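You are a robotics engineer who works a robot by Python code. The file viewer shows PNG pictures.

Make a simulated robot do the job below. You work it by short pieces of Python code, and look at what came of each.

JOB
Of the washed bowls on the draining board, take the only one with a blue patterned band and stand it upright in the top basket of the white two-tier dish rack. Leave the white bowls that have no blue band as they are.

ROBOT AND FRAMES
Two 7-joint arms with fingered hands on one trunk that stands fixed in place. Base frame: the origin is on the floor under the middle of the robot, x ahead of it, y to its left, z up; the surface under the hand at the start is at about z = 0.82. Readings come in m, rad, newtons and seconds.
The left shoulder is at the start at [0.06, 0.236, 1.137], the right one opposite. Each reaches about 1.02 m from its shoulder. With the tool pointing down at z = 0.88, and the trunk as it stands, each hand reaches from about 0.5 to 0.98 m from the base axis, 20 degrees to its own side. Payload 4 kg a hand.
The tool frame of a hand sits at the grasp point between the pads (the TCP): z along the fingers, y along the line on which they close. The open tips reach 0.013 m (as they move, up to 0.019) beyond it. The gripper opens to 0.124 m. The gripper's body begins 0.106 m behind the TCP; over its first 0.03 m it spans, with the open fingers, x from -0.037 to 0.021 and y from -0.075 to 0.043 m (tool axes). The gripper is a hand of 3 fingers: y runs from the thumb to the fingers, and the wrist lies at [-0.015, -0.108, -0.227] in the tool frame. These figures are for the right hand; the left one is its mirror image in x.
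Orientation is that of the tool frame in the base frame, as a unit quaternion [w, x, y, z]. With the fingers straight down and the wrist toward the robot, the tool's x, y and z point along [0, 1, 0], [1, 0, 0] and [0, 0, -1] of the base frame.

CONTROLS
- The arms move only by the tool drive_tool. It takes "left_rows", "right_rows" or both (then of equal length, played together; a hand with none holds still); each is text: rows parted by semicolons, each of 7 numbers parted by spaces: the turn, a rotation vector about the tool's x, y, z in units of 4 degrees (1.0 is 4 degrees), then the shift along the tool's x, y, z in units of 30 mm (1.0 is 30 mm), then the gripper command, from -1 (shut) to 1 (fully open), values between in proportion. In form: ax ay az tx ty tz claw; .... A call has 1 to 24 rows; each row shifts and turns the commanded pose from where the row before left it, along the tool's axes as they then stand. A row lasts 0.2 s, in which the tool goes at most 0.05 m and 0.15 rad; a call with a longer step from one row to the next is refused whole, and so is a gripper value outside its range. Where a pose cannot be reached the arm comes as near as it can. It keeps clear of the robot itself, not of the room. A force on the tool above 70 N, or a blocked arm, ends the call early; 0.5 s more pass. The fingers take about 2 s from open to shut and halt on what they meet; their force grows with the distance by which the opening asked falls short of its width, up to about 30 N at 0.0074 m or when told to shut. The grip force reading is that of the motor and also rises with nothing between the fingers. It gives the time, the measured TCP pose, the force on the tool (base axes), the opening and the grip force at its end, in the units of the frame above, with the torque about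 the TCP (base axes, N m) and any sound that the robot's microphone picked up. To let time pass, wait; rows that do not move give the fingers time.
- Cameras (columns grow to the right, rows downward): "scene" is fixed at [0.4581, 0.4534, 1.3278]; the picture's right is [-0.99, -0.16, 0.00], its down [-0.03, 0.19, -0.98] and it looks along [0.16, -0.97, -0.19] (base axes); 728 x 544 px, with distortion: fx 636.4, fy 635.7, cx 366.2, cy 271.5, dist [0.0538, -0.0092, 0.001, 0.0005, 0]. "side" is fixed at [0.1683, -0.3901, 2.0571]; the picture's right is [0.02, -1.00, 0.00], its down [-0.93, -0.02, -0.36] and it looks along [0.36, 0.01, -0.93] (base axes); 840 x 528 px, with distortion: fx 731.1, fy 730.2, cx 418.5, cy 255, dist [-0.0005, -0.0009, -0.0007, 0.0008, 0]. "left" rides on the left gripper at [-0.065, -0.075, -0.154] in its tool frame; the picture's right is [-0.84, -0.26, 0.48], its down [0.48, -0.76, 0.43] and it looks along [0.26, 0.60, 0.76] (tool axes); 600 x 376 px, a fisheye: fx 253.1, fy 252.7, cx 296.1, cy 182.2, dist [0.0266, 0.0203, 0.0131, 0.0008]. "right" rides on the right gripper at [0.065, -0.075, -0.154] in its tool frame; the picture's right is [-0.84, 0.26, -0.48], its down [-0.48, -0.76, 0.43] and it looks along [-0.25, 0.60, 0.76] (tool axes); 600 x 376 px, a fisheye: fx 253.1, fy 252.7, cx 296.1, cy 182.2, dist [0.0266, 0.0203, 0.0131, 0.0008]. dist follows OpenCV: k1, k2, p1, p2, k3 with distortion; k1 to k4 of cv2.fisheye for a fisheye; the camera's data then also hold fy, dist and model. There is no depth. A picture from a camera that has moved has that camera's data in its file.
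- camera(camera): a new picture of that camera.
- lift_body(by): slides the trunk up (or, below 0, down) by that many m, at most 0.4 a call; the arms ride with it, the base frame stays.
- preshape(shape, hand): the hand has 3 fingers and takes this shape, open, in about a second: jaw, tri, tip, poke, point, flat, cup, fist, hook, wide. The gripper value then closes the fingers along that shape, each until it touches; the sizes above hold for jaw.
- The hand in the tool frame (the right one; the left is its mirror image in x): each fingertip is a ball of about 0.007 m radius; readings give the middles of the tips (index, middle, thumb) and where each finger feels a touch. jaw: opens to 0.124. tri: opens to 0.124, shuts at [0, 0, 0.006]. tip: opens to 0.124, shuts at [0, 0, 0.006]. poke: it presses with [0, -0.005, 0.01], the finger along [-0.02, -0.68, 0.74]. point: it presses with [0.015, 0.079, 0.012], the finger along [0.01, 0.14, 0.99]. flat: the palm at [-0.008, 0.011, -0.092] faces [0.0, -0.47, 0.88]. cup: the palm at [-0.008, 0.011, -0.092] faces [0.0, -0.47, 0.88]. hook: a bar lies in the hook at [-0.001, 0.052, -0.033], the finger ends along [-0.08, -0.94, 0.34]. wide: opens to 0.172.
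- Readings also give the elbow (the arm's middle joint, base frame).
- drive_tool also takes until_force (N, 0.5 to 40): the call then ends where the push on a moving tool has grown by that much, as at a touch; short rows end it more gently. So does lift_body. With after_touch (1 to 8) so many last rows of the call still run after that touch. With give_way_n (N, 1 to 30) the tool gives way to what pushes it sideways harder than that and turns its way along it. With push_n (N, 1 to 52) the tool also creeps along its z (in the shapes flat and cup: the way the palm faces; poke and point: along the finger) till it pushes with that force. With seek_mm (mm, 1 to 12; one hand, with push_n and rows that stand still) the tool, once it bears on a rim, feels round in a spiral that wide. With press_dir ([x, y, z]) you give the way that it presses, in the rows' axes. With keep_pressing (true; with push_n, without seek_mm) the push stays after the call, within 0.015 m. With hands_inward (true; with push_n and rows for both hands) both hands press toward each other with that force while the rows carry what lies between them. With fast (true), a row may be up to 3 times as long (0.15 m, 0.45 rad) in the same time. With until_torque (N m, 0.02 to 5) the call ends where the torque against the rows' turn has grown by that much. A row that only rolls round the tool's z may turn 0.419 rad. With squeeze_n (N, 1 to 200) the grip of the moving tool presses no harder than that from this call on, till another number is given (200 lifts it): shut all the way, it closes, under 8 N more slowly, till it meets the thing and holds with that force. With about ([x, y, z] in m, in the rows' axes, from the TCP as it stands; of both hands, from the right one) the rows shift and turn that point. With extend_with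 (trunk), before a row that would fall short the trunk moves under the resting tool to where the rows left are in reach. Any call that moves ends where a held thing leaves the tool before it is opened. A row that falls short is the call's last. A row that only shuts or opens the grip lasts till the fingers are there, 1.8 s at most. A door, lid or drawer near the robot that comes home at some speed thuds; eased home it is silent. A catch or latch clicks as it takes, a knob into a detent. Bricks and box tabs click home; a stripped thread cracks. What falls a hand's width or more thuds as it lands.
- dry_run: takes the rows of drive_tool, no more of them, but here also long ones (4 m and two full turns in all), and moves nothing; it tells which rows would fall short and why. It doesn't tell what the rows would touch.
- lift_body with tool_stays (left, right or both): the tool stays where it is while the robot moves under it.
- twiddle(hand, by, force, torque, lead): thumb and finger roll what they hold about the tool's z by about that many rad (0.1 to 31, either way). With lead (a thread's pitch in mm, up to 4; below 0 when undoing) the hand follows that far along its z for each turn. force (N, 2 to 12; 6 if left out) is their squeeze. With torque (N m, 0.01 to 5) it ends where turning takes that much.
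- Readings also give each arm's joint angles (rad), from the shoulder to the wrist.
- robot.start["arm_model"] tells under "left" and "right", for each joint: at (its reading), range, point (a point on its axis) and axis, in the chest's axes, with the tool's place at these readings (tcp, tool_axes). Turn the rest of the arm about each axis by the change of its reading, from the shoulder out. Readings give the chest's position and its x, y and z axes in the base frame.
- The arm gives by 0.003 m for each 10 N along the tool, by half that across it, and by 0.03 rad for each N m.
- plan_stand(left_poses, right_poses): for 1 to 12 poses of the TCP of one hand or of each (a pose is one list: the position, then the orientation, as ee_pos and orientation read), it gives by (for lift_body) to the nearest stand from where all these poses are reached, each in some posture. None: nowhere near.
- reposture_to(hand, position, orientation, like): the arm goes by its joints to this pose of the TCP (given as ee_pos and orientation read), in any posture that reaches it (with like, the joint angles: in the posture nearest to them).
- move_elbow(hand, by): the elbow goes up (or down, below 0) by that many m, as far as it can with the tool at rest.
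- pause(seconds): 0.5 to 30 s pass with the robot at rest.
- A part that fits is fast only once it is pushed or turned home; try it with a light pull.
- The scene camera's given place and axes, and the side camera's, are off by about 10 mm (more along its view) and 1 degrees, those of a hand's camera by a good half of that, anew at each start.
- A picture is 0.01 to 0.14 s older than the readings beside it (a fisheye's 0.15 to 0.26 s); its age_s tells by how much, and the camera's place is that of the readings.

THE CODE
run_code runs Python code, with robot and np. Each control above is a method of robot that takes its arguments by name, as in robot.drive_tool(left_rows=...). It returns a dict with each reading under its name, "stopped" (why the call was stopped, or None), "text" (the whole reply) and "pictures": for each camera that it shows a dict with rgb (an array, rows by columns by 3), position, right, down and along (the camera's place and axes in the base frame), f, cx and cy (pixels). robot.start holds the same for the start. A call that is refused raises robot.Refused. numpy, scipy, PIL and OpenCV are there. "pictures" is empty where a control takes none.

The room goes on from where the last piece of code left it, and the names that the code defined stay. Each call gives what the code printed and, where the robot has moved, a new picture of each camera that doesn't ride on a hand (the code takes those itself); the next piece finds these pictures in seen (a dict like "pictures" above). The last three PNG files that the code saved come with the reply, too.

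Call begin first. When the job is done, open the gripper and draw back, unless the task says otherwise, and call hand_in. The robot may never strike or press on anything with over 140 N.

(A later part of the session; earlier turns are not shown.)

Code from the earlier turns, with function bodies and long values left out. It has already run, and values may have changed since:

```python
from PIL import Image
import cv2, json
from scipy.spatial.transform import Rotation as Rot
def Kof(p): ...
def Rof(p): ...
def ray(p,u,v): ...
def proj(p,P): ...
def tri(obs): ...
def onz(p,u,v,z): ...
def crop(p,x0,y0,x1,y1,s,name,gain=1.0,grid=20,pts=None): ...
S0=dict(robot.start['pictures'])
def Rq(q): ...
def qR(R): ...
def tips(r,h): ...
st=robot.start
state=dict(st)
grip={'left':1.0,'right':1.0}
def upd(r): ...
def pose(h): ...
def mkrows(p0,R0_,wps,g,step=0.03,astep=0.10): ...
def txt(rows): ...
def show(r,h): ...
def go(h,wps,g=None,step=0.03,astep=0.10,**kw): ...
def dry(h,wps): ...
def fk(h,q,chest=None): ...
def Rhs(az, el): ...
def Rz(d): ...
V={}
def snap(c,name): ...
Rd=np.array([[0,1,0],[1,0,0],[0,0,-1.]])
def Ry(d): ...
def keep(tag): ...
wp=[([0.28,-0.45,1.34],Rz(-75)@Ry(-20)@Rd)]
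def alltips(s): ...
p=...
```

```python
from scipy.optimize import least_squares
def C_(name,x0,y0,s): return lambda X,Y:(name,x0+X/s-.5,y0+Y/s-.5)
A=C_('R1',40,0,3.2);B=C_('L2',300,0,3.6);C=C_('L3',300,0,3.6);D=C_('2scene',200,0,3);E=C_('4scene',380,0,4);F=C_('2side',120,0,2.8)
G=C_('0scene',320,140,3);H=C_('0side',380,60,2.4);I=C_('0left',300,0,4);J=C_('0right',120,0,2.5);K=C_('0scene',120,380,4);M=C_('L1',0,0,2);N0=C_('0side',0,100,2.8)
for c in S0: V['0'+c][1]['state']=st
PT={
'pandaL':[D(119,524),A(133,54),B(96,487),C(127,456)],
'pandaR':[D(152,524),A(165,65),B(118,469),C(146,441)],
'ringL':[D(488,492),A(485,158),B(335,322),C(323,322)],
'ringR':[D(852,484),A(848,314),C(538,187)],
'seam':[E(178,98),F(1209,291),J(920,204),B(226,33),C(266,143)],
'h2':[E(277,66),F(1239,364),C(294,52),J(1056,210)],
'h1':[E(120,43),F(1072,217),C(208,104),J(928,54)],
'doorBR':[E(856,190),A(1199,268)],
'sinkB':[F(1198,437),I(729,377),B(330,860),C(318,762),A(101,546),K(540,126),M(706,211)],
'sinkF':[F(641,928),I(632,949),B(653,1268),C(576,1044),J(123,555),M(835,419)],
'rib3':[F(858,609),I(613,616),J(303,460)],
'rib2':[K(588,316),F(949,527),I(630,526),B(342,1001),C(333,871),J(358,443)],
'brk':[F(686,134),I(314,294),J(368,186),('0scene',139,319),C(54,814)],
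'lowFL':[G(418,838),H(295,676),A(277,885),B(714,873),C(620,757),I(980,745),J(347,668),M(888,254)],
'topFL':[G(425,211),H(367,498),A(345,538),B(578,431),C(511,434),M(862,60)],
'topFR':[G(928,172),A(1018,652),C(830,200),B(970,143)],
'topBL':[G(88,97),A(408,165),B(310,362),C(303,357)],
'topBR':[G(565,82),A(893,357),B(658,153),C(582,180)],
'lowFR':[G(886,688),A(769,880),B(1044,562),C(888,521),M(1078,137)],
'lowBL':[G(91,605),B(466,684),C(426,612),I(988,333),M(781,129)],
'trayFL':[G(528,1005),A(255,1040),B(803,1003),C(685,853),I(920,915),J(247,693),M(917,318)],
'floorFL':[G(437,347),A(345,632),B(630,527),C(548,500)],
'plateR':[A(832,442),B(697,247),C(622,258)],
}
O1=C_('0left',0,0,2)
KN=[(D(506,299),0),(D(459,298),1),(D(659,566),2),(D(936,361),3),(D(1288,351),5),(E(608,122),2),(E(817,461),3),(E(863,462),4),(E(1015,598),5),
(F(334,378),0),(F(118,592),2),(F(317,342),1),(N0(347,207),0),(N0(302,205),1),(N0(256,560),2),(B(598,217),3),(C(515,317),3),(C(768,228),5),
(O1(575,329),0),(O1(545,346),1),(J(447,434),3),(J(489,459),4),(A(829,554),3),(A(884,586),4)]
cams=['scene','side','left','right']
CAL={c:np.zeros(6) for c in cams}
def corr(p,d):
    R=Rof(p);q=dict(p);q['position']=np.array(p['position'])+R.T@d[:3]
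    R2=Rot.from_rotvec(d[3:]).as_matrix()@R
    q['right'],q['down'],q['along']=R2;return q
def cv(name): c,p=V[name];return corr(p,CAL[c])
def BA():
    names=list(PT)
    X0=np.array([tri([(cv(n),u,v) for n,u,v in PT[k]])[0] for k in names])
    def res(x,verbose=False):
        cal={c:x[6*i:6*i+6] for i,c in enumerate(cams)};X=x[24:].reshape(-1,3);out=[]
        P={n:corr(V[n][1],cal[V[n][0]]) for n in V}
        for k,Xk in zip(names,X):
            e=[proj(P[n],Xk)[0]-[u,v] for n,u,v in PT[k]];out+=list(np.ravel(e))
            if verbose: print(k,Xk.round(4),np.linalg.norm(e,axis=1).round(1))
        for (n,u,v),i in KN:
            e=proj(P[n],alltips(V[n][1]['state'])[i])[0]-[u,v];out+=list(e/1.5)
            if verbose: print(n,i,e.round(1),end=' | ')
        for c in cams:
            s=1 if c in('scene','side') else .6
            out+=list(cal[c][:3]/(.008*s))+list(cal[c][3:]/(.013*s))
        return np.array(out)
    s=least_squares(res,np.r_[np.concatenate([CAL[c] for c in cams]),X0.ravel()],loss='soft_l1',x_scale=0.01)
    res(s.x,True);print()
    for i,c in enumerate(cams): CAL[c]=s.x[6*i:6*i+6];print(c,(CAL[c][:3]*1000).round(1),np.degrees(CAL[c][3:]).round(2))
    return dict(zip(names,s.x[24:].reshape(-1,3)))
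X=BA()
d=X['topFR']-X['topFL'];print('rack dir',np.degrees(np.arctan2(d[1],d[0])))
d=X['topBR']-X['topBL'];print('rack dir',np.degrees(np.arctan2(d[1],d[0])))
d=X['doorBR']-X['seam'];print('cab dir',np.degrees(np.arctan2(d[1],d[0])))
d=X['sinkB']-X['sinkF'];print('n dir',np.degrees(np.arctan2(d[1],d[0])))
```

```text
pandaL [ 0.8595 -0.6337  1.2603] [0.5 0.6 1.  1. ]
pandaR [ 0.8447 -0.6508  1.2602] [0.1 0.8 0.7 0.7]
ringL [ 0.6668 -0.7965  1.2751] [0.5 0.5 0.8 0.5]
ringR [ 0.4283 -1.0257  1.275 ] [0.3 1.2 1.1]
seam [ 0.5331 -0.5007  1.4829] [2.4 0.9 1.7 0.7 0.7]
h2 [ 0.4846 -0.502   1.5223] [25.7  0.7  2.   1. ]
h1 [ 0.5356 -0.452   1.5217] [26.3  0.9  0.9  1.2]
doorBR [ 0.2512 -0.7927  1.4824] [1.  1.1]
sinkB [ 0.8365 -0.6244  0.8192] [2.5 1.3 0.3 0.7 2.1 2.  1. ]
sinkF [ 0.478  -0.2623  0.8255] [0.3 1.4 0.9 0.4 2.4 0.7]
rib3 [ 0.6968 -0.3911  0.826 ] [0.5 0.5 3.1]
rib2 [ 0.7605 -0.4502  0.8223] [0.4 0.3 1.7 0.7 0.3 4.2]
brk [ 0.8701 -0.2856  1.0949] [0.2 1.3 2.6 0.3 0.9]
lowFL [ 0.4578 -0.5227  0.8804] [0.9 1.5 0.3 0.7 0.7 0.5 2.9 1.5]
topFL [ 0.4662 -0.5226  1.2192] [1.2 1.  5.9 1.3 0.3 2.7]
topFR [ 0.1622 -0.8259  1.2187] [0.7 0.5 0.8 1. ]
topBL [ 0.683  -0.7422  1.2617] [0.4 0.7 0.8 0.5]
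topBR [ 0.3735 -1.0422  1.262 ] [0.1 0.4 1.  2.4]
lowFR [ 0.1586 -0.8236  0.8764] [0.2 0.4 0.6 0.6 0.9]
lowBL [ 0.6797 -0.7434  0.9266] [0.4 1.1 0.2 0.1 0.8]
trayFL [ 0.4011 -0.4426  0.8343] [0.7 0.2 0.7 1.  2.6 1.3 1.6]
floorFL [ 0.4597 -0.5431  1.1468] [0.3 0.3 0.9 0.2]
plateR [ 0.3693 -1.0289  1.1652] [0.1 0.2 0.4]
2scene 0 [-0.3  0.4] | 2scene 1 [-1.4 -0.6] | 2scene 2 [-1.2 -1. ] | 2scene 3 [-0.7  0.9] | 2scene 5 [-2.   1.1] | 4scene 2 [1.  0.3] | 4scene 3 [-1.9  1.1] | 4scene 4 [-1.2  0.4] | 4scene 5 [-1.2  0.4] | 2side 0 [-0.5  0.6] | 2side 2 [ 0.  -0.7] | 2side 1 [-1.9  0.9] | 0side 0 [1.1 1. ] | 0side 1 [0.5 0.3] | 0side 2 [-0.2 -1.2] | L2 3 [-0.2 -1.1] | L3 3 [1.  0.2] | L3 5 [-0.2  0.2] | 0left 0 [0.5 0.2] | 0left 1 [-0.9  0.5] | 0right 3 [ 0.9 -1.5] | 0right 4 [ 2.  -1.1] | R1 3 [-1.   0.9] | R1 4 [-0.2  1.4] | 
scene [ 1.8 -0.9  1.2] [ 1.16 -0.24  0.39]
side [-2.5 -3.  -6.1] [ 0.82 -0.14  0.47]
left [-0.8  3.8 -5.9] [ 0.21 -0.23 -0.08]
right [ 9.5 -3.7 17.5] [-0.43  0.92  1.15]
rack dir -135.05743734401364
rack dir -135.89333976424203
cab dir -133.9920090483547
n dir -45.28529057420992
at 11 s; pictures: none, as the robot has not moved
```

```python
PT['h2']=PT['h2'][1:];PT['h1']=PT['h1'][1:]
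import io,contextlib
with contextlib.redirect_stdout(io.StringIO()): X=BA()
for c in cams: print(c,(CAL[c][:3]*1000).round(1),np.degrees(CAL[c][3:]).round(2))
azn=-45.2
nv=np.array([np.cos(np.radians(azn)),np.sin(np.radians(azn)),0]);tv=np.array([nv[1],-nv[0],0])
def W(P): P=np.array(P);return np.stack([P@nv,P@tv,P[...,2]],-1).round(4)
def Bs(n,t,z): return n*nv+t*tv+np.array([0,0,z])
for k in X: print(k,W(X[k]))
def onn(o,n):
    p=cv(o[0]);a,d=ray(p,o[1],o[2]);return W(a+d*(n-a@nv)/(d@nv))
nc=W(X['seam'])[0];nw=W(X['pandaL'])[0]
print('cab bottom edge',onn(E(0,205),nc),onn(E(1280,325),nc),onn(D(0,97),nc),onn(A(680,0),nc),onn(A(1150,325),nc),onn(B(0,258),nc),onn(C(0,382),nc))
print('underside at wall',onn(E(0,318),nw),onn(E(1240,395),nw),onn(D(0,197),nw))
def rect(name,z,n0=.65,n1=1.1,t0=-.02,t1=.52,s=1400,gain=1.4):
    p=cv(name);ns=np.arange(n1,n0,-1/s);ts=np.arange(t0,t1,1/s)
    P=ns[:,None,None]*nv+ts[None,:,None]*tv+np.array([0,0,z])
    Q=(P.reshape(-1,3))
    if p['model']=='fisheye': uv=proj(p,Q)
    else:
        q=(Q-p['position'])@Rof(p).T;x=q[:,0]/q[:,2];y=q[:,1]/q[:,2];r2=x*x+y*y;k=p['dist'];f=1+k[0]*r2+k[1]*r2*r2
        uv=np.c_[p['f']*(x*f+2*k[2]*x*y+k[3]*(r2+2*x*x))+p['cx'],p['fy']*(y*f+k[2]*(r2+2*y*y)+2*k[3]*x*y)+p['cy']]
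    uv=uv.reshape(len(ns),len(ts),2).astype(np.float32)
    im=cv2.remap(p['rgb'],uv[...,0],uv[...,1],cv2.INTER_CUBIC)
    im=(255*(im/255.)**(1/gain)).astype(np.uint8)
    for n in np.arange(np.ceil(n0*20)/20,n1,.05):
        y=int((n1-n)*s);cv2.line(im,(0,y),(12,y),(255,255,0));cv2.putText(im,f'{n:.2f}',(14,y+4),0,.4,(255,255,0))
    for t in np.arange(np.ceil(t0*20)/20,t1,.05):
        x=int((t-t0)*s);cv2.line(im,(x,0),(x,12),(255,255,0));cv2.putText(im,f'{t:.2f}',(x-12,24),0,.4,(255,255,0))
    return im
ims=[rect(n,1.152) for n in ['R1','4side','L3','L2']]
Image.fromarray(np.vstack([np.hstack(ims[:2]),np.hstack(ims[2:])])).save('a.png')
```

```text
scene [ 1.9 -1.5  2.5] [ 1.2  -0.23  0.44]
side [-6.3 -0.5 -4.2] [ 0.7  -0.33  0.31]
left [-0.5  4.  -7. ] [ 0.14 -0.18 -0.09]
right [ 8.2 -3.9 14.5] [-0.42  0.64  1.15]
pandaL [ 1.0554 -0.1633  1.2604]
pandaR [ 1.057  -0.1408  1.2603]
ringL [1.0364 0.0887 1.2752]
ringR [1.0367 0.4253 1.2744]
seam [ 0.7285 -0.025   1.4842]
h2 [0.6926 0.011  1.5257]
h1 [ 0.6932 -0.0598  1.5251]
doorBR [0.7646 0.4135 1.4873]
sinkB [ 1.034  -0.1529  0.8184]
sinkF [ 0.5234 -0.1545  0.8252]
rib3 [ 0.7696 -0.2189  0.8254]
rib2 [ 0.8561 -0.2218  0.822 ]
brk [ 0.8165 -0.4157  1.0948]
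lowFL [0.6932 0.0434 0.8809]
topFL [0.698  0.0371 1.2197]
topFR [0.702  0.4701 1.2185]
topBL [1.0087 0.0386 1.2618]
topBR [1.0105 0.4773 1.2611]
lowFR [0.6964 0.4687 0.8766]
lowBL [1.008  0.0426 0.926 ]
trayFL [0.5965 0.0273 0.8349]
floorFL [0.7087 0.0559 1.1473]
plateR [0.9961 0.4698 1.1635]
cab bottom edge [ 0.7285 -0.1009  1.4402] [0.7285 0.7179 1.4408] [ 0.7285 -0.3522  1.4398] [0.7285 0.0828 1.4463] [0.7285 0.3703 1.4425] [ 0.7285 -0.182   1.4414] [ 0.7285 -0.2628  1.4416]
underside at wall [1.0554 0.1433 1.4378] [1.0554 1.2869 1.4398] [ 1.0554 -0.225   1.4383]
at 11 s; pictures: a.png
```

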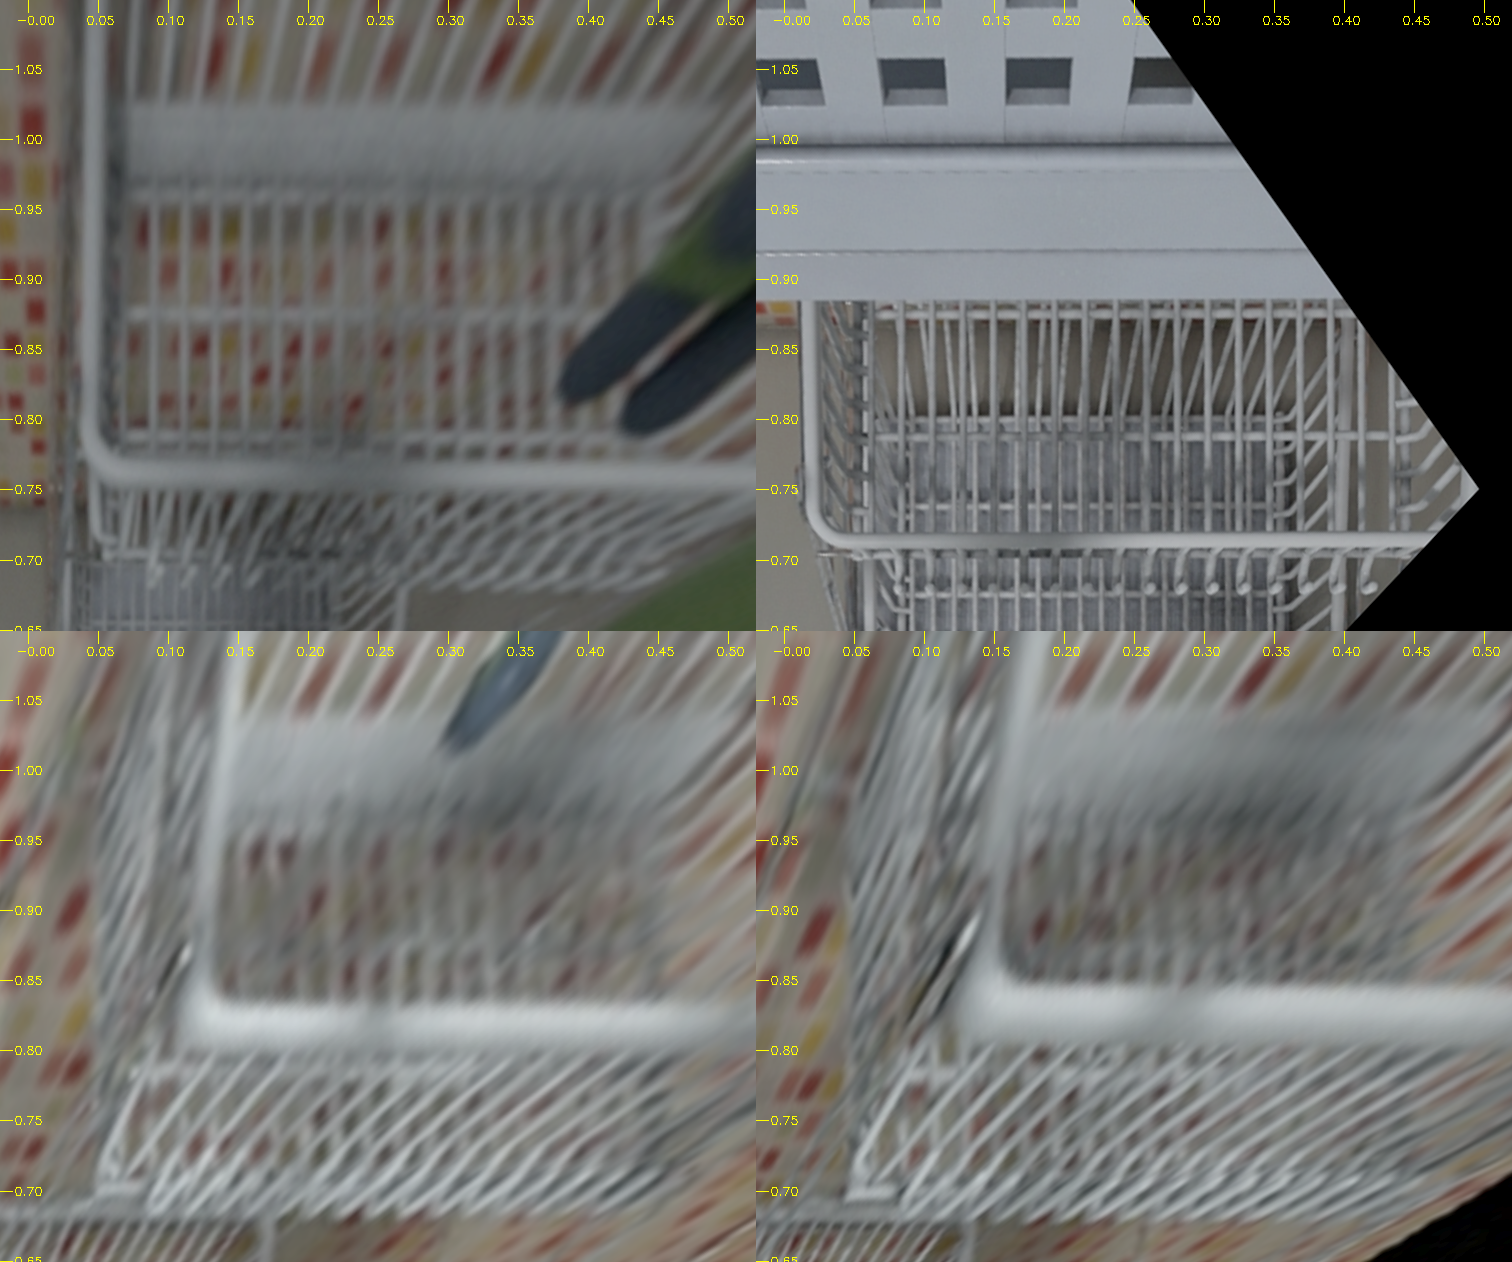

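```python
rim=[K(*a) for a in [(105,212),(130,168),(200,127),(280,104),(370,96),(450,104),(500,130),(513,160),(495,198),(430,236),(350,261),(250,273),(170,265),(120,242)]]
rim+=[F(*a) for a in [(773,352),(790,305),(830,270),(885,255),(940,268),(983,303),(1001,355),(985,405),(945,440),(885,456),(830,442),(790,405)]]
rim+=[I(*a) for a in [(423,428),(445,387),(520,356),(580,378),(605,425),(585,467),(515,497),(450,477)]]
rim+=[B(*a) for a in [(118,1013),(150,955),(225,921),(270,935),(280,975),(245,1033),(175,1062),(130,1047)]]
def fitrim(rim,x0):
    rs=[ray(cv(n),u,v) for n,u,v in rim]
    def res(x):
        return np.array([np.linalg.norm((o+d*(x[2]-o[2])/d[2])[:2]-x[:2])-x[3] for o,d in rs])
    s=least_squares(res,x0,x_scale=.01);print(s.x.round(4),res(s.x).round(4));return s.x
bw=fitrim(rim,[.85,-.4,.89,.06])
def circ(c,r,n=60): a=np.linspace(0,2*np.pi,n,endpoint=False);return np.array(c)+r*np.c_[np.cos(a),np.sin(a),0*a]
print(W(bw[:3]))
p=cv('0scene')
# profile from silhouette: for each depth below the rim, biggest radius staying inside the outline
sil=np.array([K(*a)[1:] for a in [(105,212),(112,255),(135,305),(170,347),(215,377),(250,390),(275,398),(320,399),(370,387),(400,370),(440,335),(478,283),(503,222),(513,160),(450,104),(280,104)]],np.float32)
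for dz in np.arange(0.005,.08,.005):
    best=0
    for r in np.arange(.005,.07,.0005):
        uv=proj(p,circ(bw[:3]-[0,0,dz],r))
        if all(cv2.pointPolygonTest(sil,(float(u),float(v)),True)>-.3 or v<430 for u,v in uv): best=r
    print(round(dz,3),round(best,4),end=' | ')
crop(p,120,380,400,544,4,'a.png',1.3,pts=np.r_[proj(p,circ(bw[:3],bw[3])),proj(p,circ([bw[0],bw[1],.823],.026))])
```

```text
[ 0.8519 -0.4071  0.8943  0.0744] [ 0.0015 -0.0009 -0.0015 -0.0004  0.0005  0.0022  0.0007 -0.0007 -0.0009
 -0.0024 -0.0011  0.0017  0.0033  0.0031  0.0007 -0.0015 -0.0025 -0.0017
 -0.0026 -0.0022 -0.0012 -0.001  -0.0004  0.0021  0.0022  0.0007 -0.0032
 -0.0037  0.0024  0.0006  0.0011 -0.0007 -0.0016 -0.0046  0.0035  0.0048
  0.0009 -0.0007 -0.001   0.0016  0.0014  0.0016]
[ 0.8892 -0.3176  0.8943]
0.005 0.0695 | 0.01 0.0695 | 0.015 0.0695 | 0.02 0.0695 | 0.025 0.068 | 0.03 0.066 | 0.035 0.064 | 0.04 0.062 | 0.045 0.059 | 0.05 0.0555 | 0.055 0.052 | 0.06 0.0485 | 0.065 0.043 | 0.07 0.038 | 0.075 0.0305 |
at 11 s; pictures: a.png
```

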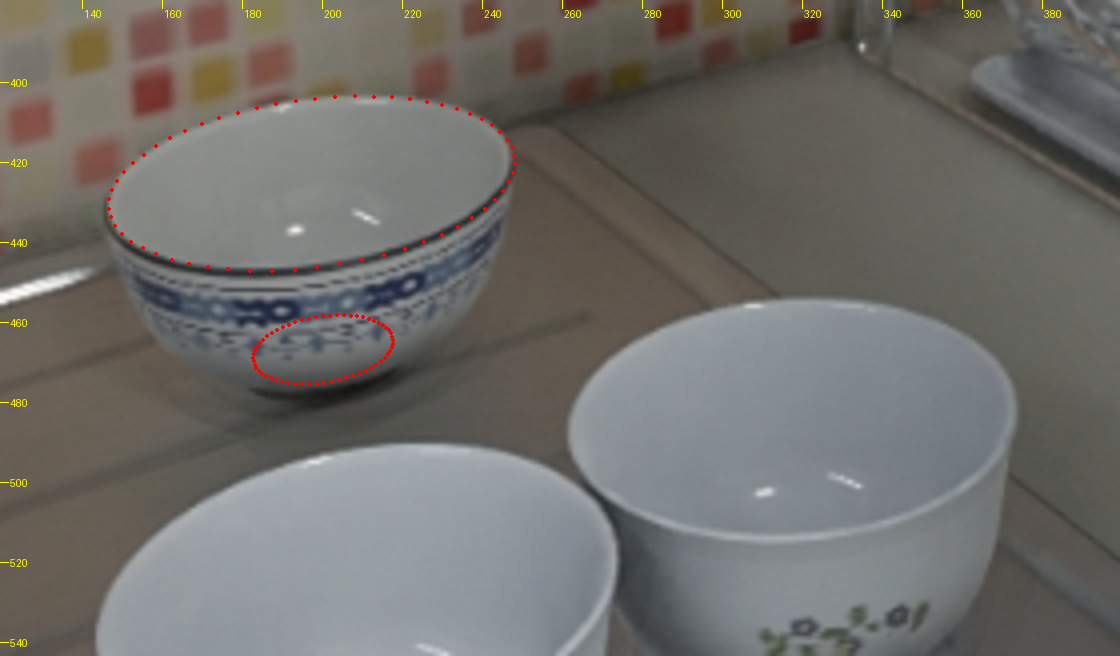

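```python
wp=[([0.52,0.06,1.20],Rz(9)@Rd)]
d=dry('left',wp)
if d['text'].startswith('every'):
    r=go('left',wp)
def setgrip(h,g,n=1,**kw):
    grip[h]=g
    r=upd(robot.drive_tool(**{h+'_rows':'; '.join([f'0 0 0 0 0 0 {g:.4f}']*n)},**kw))
    print(g,'open',r[h+'_opening'],'gf',r[h+'_gripper_force'],'tips',r[h+'_fingertips'],'F',r[h+'_ft_force'],r['stopped'],{k:v for k,v in r.items() if k not in st and k not in('text','pictures') and 'joints allow' not in k})
    return r
def handview(label,s=2500):
    p=corr(snap('scene','tmp'),CAL['scene']);p0,R=pose('left')
    zs=np.arange(-.16,.03,1/s);ys=np.arange(-.12,.12,1/s)
    P=p0+zs[:,None,None]*R[:,2]+ys[None,:,None]*R[:,1]
    q=(P.reshape(-1,3)-p['position'])@Rof(p).T;x=q[:,0]/q[:,2];y=q[:,1]/q[:,2];r2=x*x+y*y;k=p['dist'];f=1+k[0]*r2+k[1]*r2*r2
    uv=np.c_[p['f']*x*f+p['cx'],p['fy']*y*f+p['cy']].reshape(len(zs),len(ys),2).astype(np.float32)
    im=cv2.remap(p['rgb'],uv[...,0],uv[...,1],cv2.INTER_CUBIC);im=(255*(im/255.)**(1/1.5)).astype(np.uint8)
    for z in np.arange(-.14,.03,.02):
        for y in np.arange(-.1,.11,.02): cv2.circle(im,(int((y+.12)*s),int((z+.16)*s)),2 if abs(y)>1e-6 or abs(z)>1e-6 else 5,(0,255,255),-1)
    cv2.putText(im,label,(5,20),0,.6,(255,255,0),2);return im
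ims=[handview('jaw 1')]
setgrip('left',-0.9);ims.append(handview('jaw -0.9'))
upd(robot.preshape(shape='wide',hand='left'));print(state['left_opening'],state['left_fingertips']);ims.append(handview('wide 1'))
setgrip('left',0.65);ims.append(handview('wide .65'))
Image.fromarray(np.vstack([np.hstack(ims[:2]),np.hstack(ims[2:])])).save('a.png')
```

```text
every row is in reach
left fingertips at the last pose, as now bent (base frame): [[0.588, 0.061, 1.195], [0.585, 0.077, 1.195], [0.45, 0.048, 1.199]]
stop: None t 14.0 pos [0.5178, 0.0587, 1.2005] q [-0.001, 0.651, 0.759, -0.002] F [-0.3, 0.4, 0.5] T [-0.05, 0.0, -0.02] open 0.1237 gf 0.1 elbow [0.0706, 0.1739, 1.5322] J [1.428, -0.471, 1.812, 1.977, -0.321, 0.653, 0.766]
   extra {"left joints allow a turn about the tool's z of": [1.396, -2.269]}
   err [-0.0022 -0.0013  0.0005] 0.35
-0.9 open 0.0064 gf 0.1 tips [[-0.0079, 0.0097, 0.0051], [0.0087, 0.0104, 0.0045], [0.0001, -0.0103, 0.0084]] F [0.1, -0.3, 0.0] None {'left_mean force': [0.0, -0.01, 0.06], 'right_mean force': [-0.04, -0.02, -0.07]}
0.1685 [[-0.008, 0.0923, -0.0114], [0.0088, 0.0882, -0.009], [0.0004, -0.0892, -0.0123]]
0.65 open 0.1419 gf 0.1 tips [[-0.0081, 0.0782, -0.0001], [0.0084, 0.0777, 0.0002], [0.0002, -0.0782, -0.0027]] F [-0.4, -0.3, -0.3] None {'left_mean force': [-0.04, -0.03, -0.08], 'right_mean force': [0.16, -0.11, 0.04]}
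at 19 s; pictures: scene, side, a.png
```

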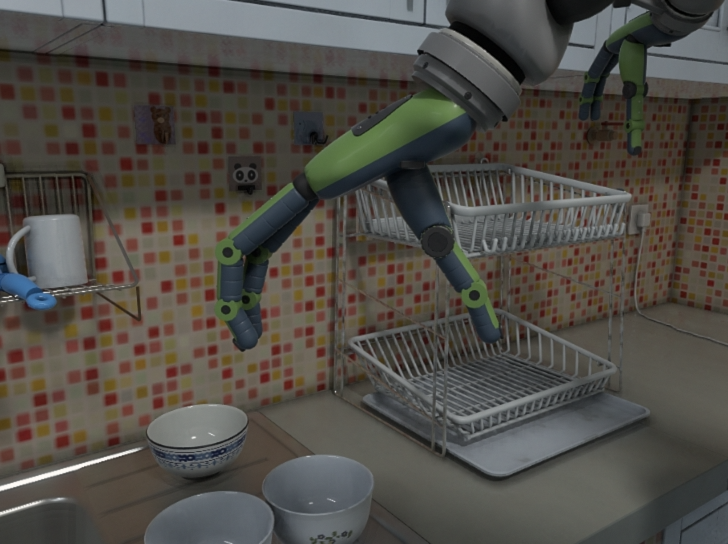

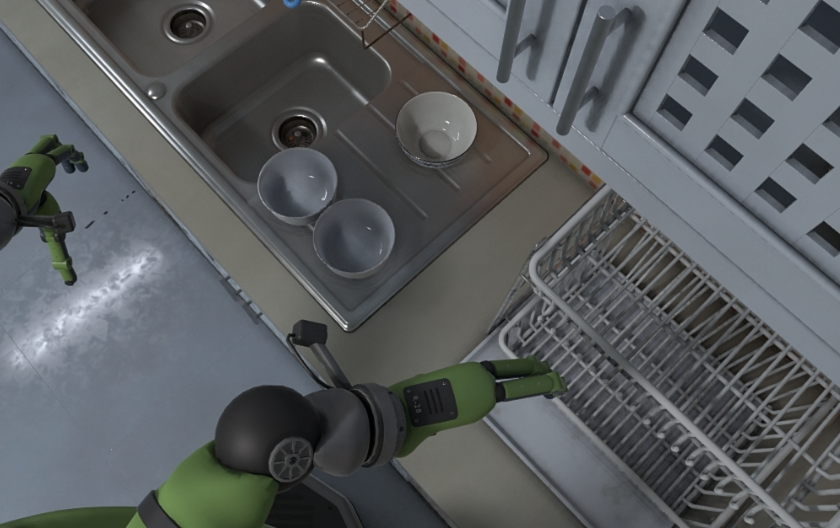

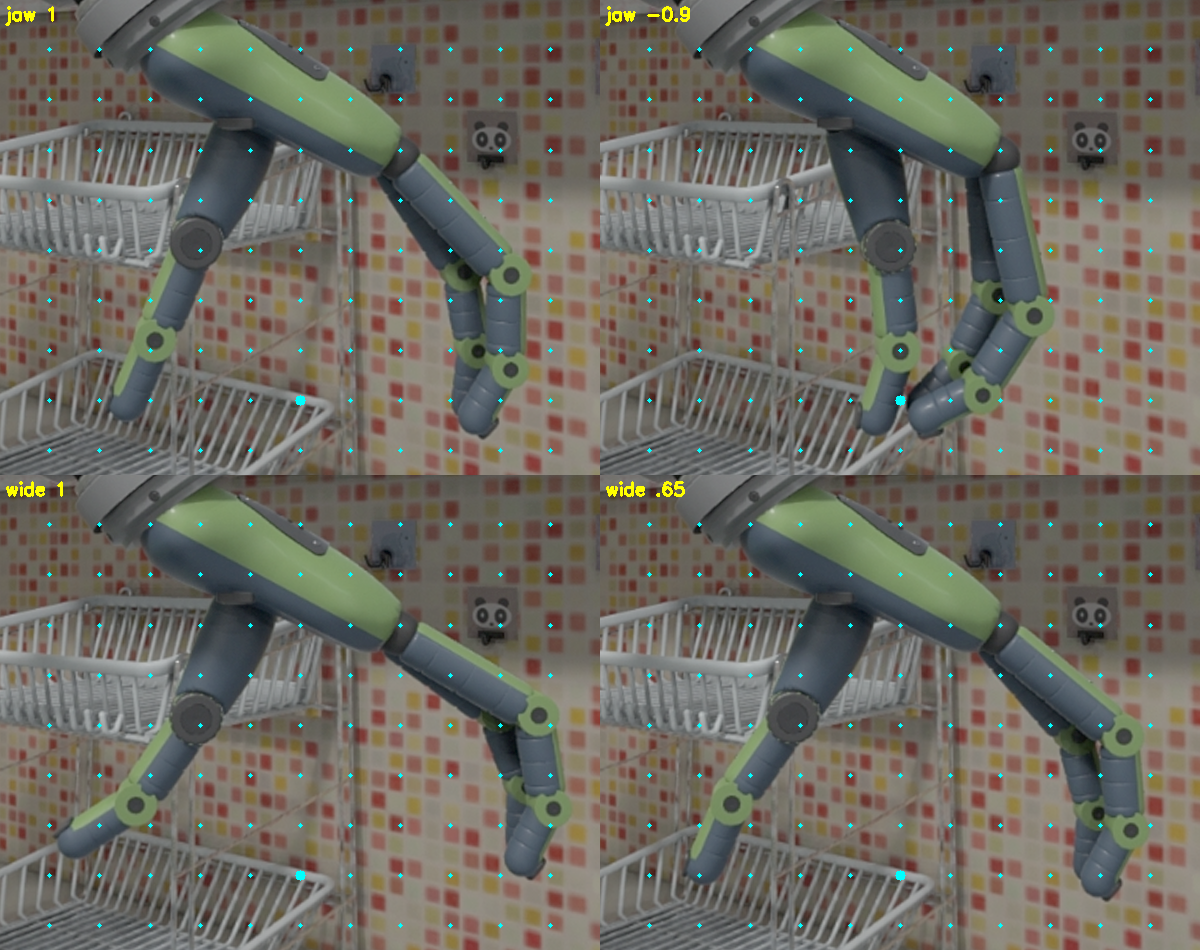

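```python
upd(robot.preshape(shape='jaw',hand='left'))
setgrip('left',-0.35);p=snap('scene','hA');crop(p,200,0,560,380,3,'a.png',1.5)
setgrip('left',-0.92);p=snap('scene','hB');crop(p,200,0,560,380,3,'b.png',1.5)
wp=[([0.50,0.06,1.20],Rz(-60)@Rd)]
d=dry('left',wp)
if d['text'].startswith('every'):
    r=go('left',wp)
    p=snap('scene','hC');crop(p,240,0,600,380,3,'c.png',1.5)
```

```text
-0.35 open 0.0384 gf 0.1 tips [[-0.0074, 0.0266, 0.0047], [0.0092, 0.0271, 0.0048], [0.0006, -0.0269, 0.008]] F [1.4, 0.6, 0.1] None {'left_mean force': [0.0, 0.14, 0.07], 'right_mean force': [-0.05, 0.2, 0.22]}
-0.92 open 0.0067 gf 0.1 tips [[-0.0085, 0.0103, 0.0047], [0.0086, 0.01, 0.0048], [0.0016, -0.0107, 0.0082]] F [0.2, 0.2, -0.4] None {'left_mean force': [0.17, 0.05, -0.02], 'right_mean force': [0.02, -0.07, 0.16]}
every row is in reach
left fingertips at the last pose, as now bent (base frame): [[0.499, 0.047, 1.194], [0.513, 0.055, 1.194], [0.496, 0.069, 1.191]]
stop: None t 26.8 pos [0.5003, 0.0596, 1.2001] q [-0.002, 0.966, 0.258, -0.001] F [0.1, 1.0, -0.1] T [0.01, -0.04, 0.01] open 0.0067 gf 0.0 elbow [0.1206, 0.2781, 1.5309] J [1.85, -0.216, 2.14, 1.939, 0.422, 0.759, -1.033]
   extra {"left joints allow a turn about the tool's z of": [2.269, -1.047]}
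   err [ 0.0003 -0.0004  0.0001] 0.27
at 27 s; pictures: scene, side, a.png, b.png, c.png
```

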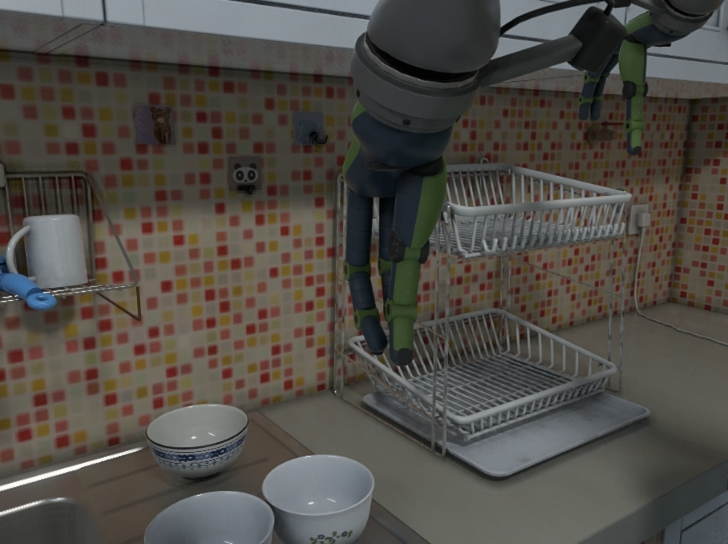

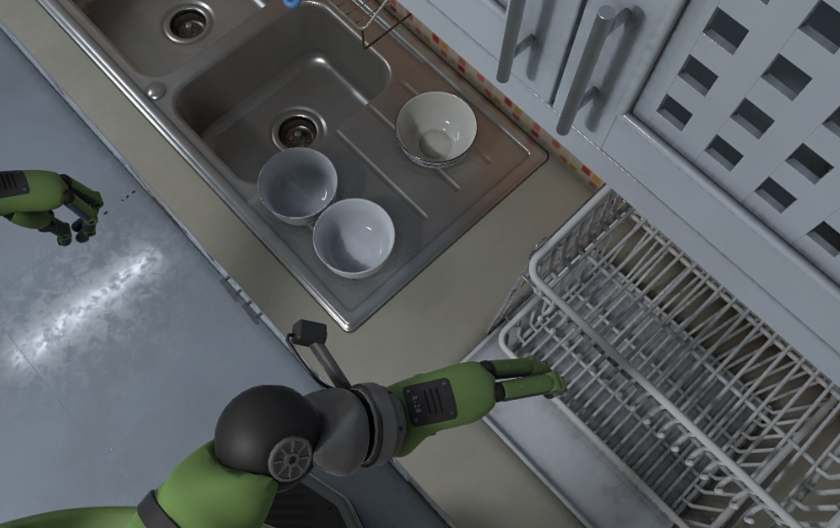

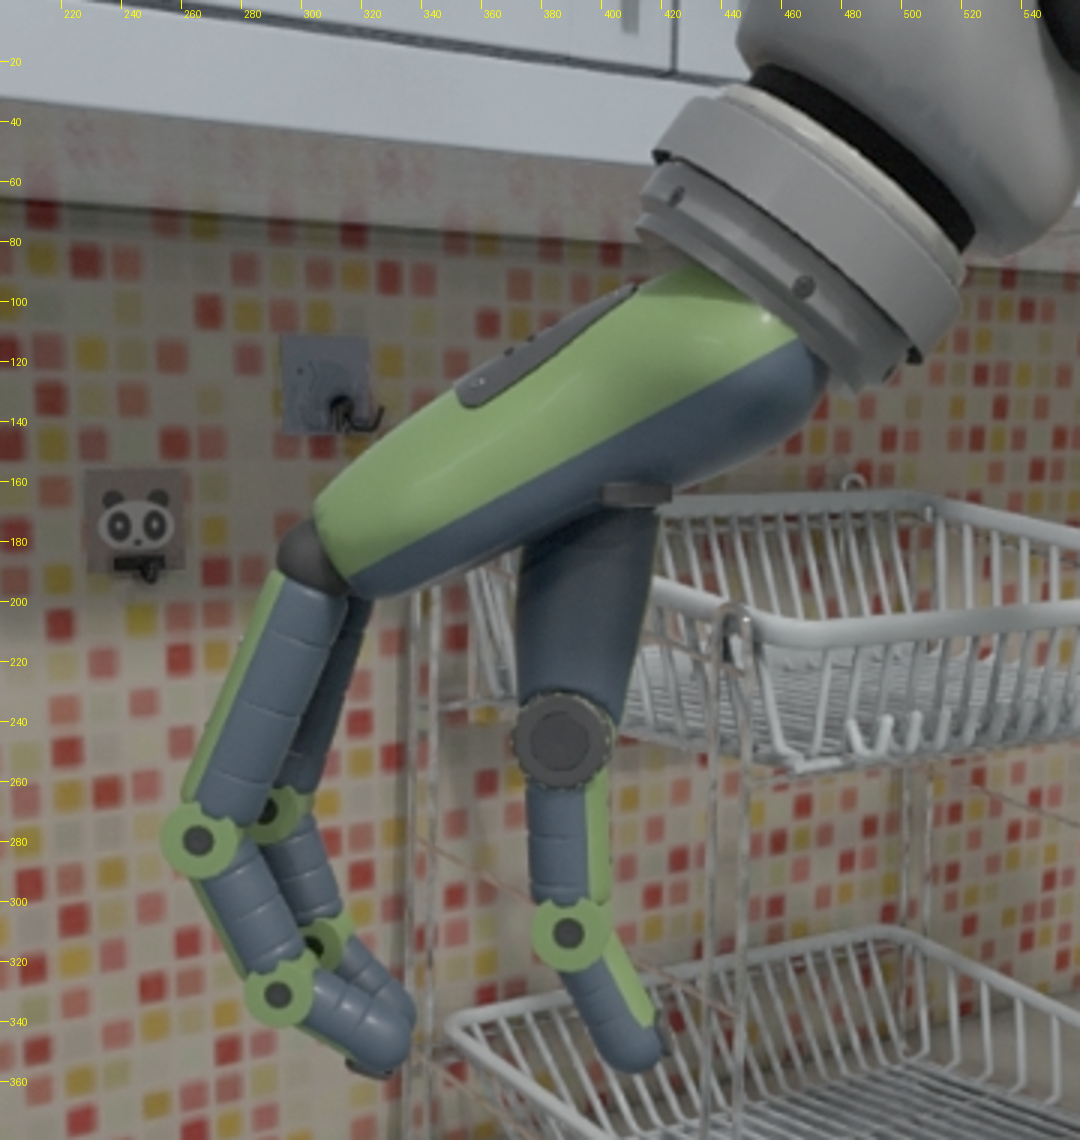

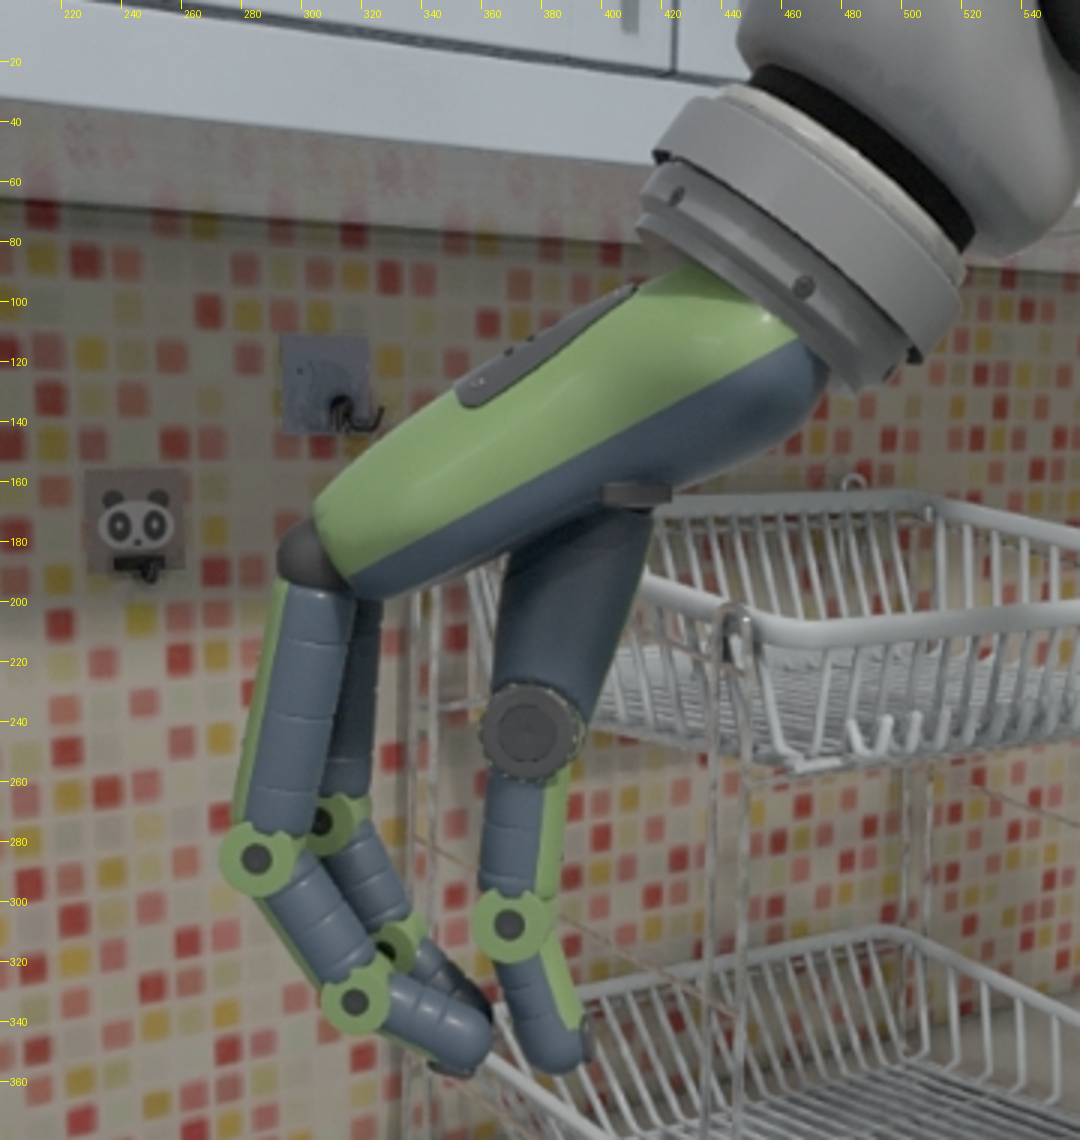

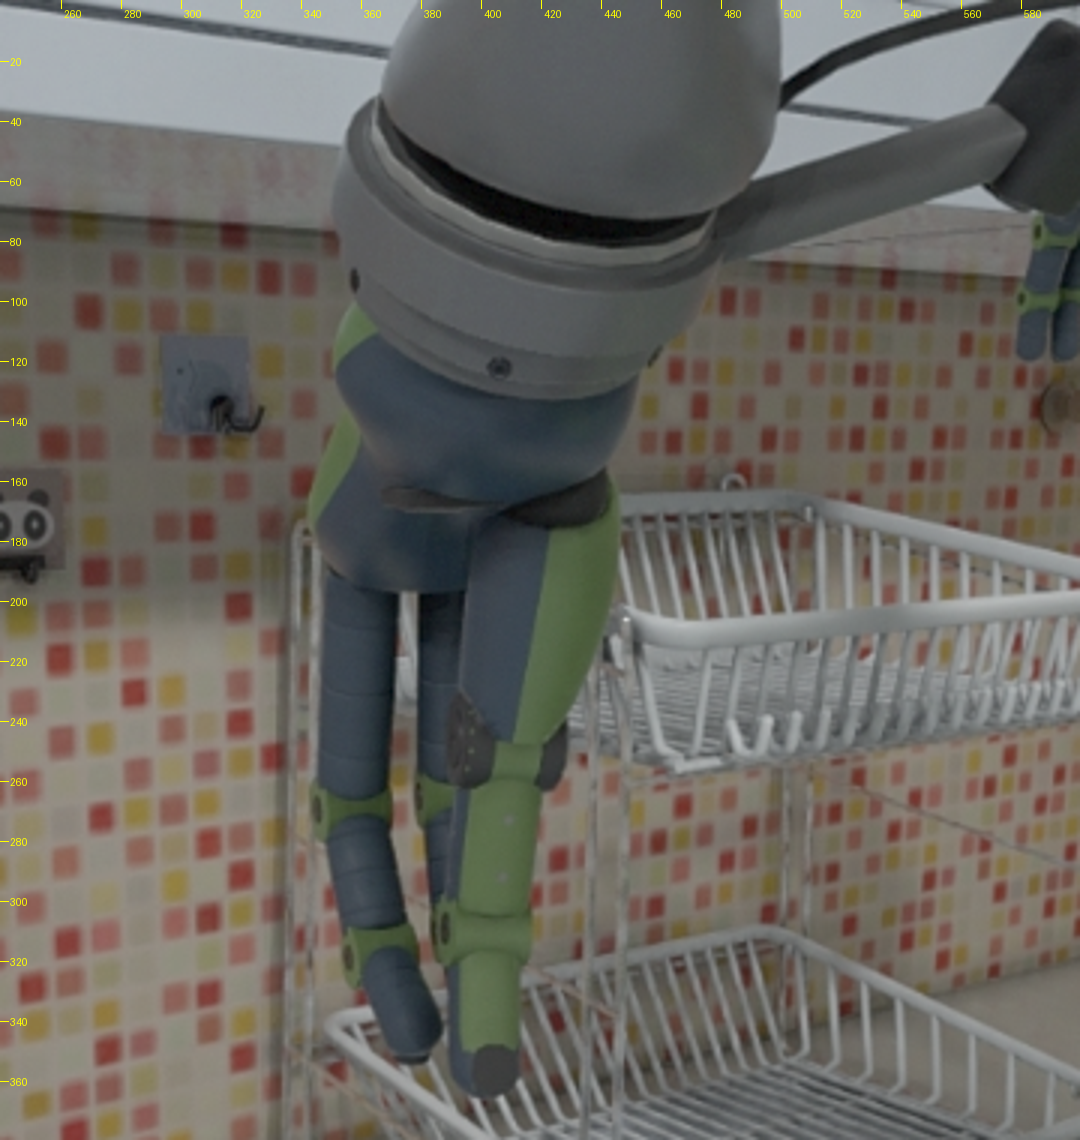

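```python
HB=C_('hB',200,0,3);HC=C_('hC',240,0,3)
def tri_tool(obs,h='left'):
    A_=np.zeros((3,3));b=np.zeros(3);rs=[]
    for n,u,v in obs:
        o,d=ray(cv(n),u,v);s=V[n][1]['state'];R=Rq(s[h+'_orientation']);o=R.T@(o-s[h+'_ee_pos']);d=R.T@d
        Mx=np.eye(3)-np.outer(d,d);A_+=Mx;b+=Mx@o;rs.append((o,Mx))
    Xx=np.linalg.solve(A_,b);return Xx.round(4),[round(float(np.linalg.norm(Mx@(Xx-o))),4) for o,Mx in rs]
for k,a,b in [('thIP',(508,926),(445,926)),('thMCP',(525,733),(468,741)),('mPIP',(256,859),(318,805)),('mDIP',(354,1002),(349,963)),('iPIP',(321,822),(420,797)),('thTip',(555,1043),(484,1066)),('mTip',(461,1044),(411,1028)),('screw',(804,287),(354,282))]:
    print(k,tri_tool([HB(*a),HC(*b)]))
setgrip('left',1.0)
wp=[([0.45,0.10,1.42],Rz(-55)@Ry(-30)@Rd)]
d=dry('left',wp)
if d['text'].startswith('every'):
    r=go('left',wp)
```

```text
thIP (array([ 0.0053, -0.0002, -0.0212]), [0.0004, 0.0004])
thMCP (array([ 0.0021, -0.0036, -0.0617]), [0.0, 0.0])
mPIP (array([ 0.0161,  0.0514, -0.0381]), [0.0005, 0.0005])
mDIP (array([ 0.0153,  0.0316, -0.0063]), [0.0006, 0.0006])
iPIP (array([-0.005 ,  0.0401, -0.041 ]), [0.0002, 0.0002])
thTip (array([ 0.0003, -0.0106,  0.0068]), [0.0001, 0.0001])
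mTip (array([0.0089, 0.0096, 0.004 ]), [0.0004, 0.0004])
screw (array([ 0.045 , -0.0521, -0.149 ]), [0.0001, 0.0001])
1.0 open 0.1174 gf 0.1 tips [[-0.0084, 0.068, 0.0055], [0.009, 0.0688, 0.005], [0.0005, -0.0688, 0.0018]] F [-0.1, -0.3, 0.5] None {'left_mean force': [-0.23, 0.06, 0.06], 'right_mean force': [-0.02, 0.02, -0.1]}
every row is in reach
left fingertips at the last pose, as now bent (base frame): [[0.478, 0.045, 1.449], [0.492, 0.054, 1.45], [0.416, 0.148, 1.383]]
stop: None t 34.9 pos [0.4487, 0.1011, 1.42] q [0.246, 0.922, 0.29, 0.077] F [0.5, -0.7, 0.6] T [-0.02, 0.01, -0.02] open 0.1174 gf 0.0 elbow [0.0602, 0.4957, 1.4396] J [1.724, 0.426, 2.433, 1.897, -0.182, 0.689, -0.372]
   extra {"left joints allow a turn about the tool's z of": [2.269, -0.175]}
   err [-0.0013  0.0011  0.    ] 0.17
at 35 s; pictures: scene, side
```

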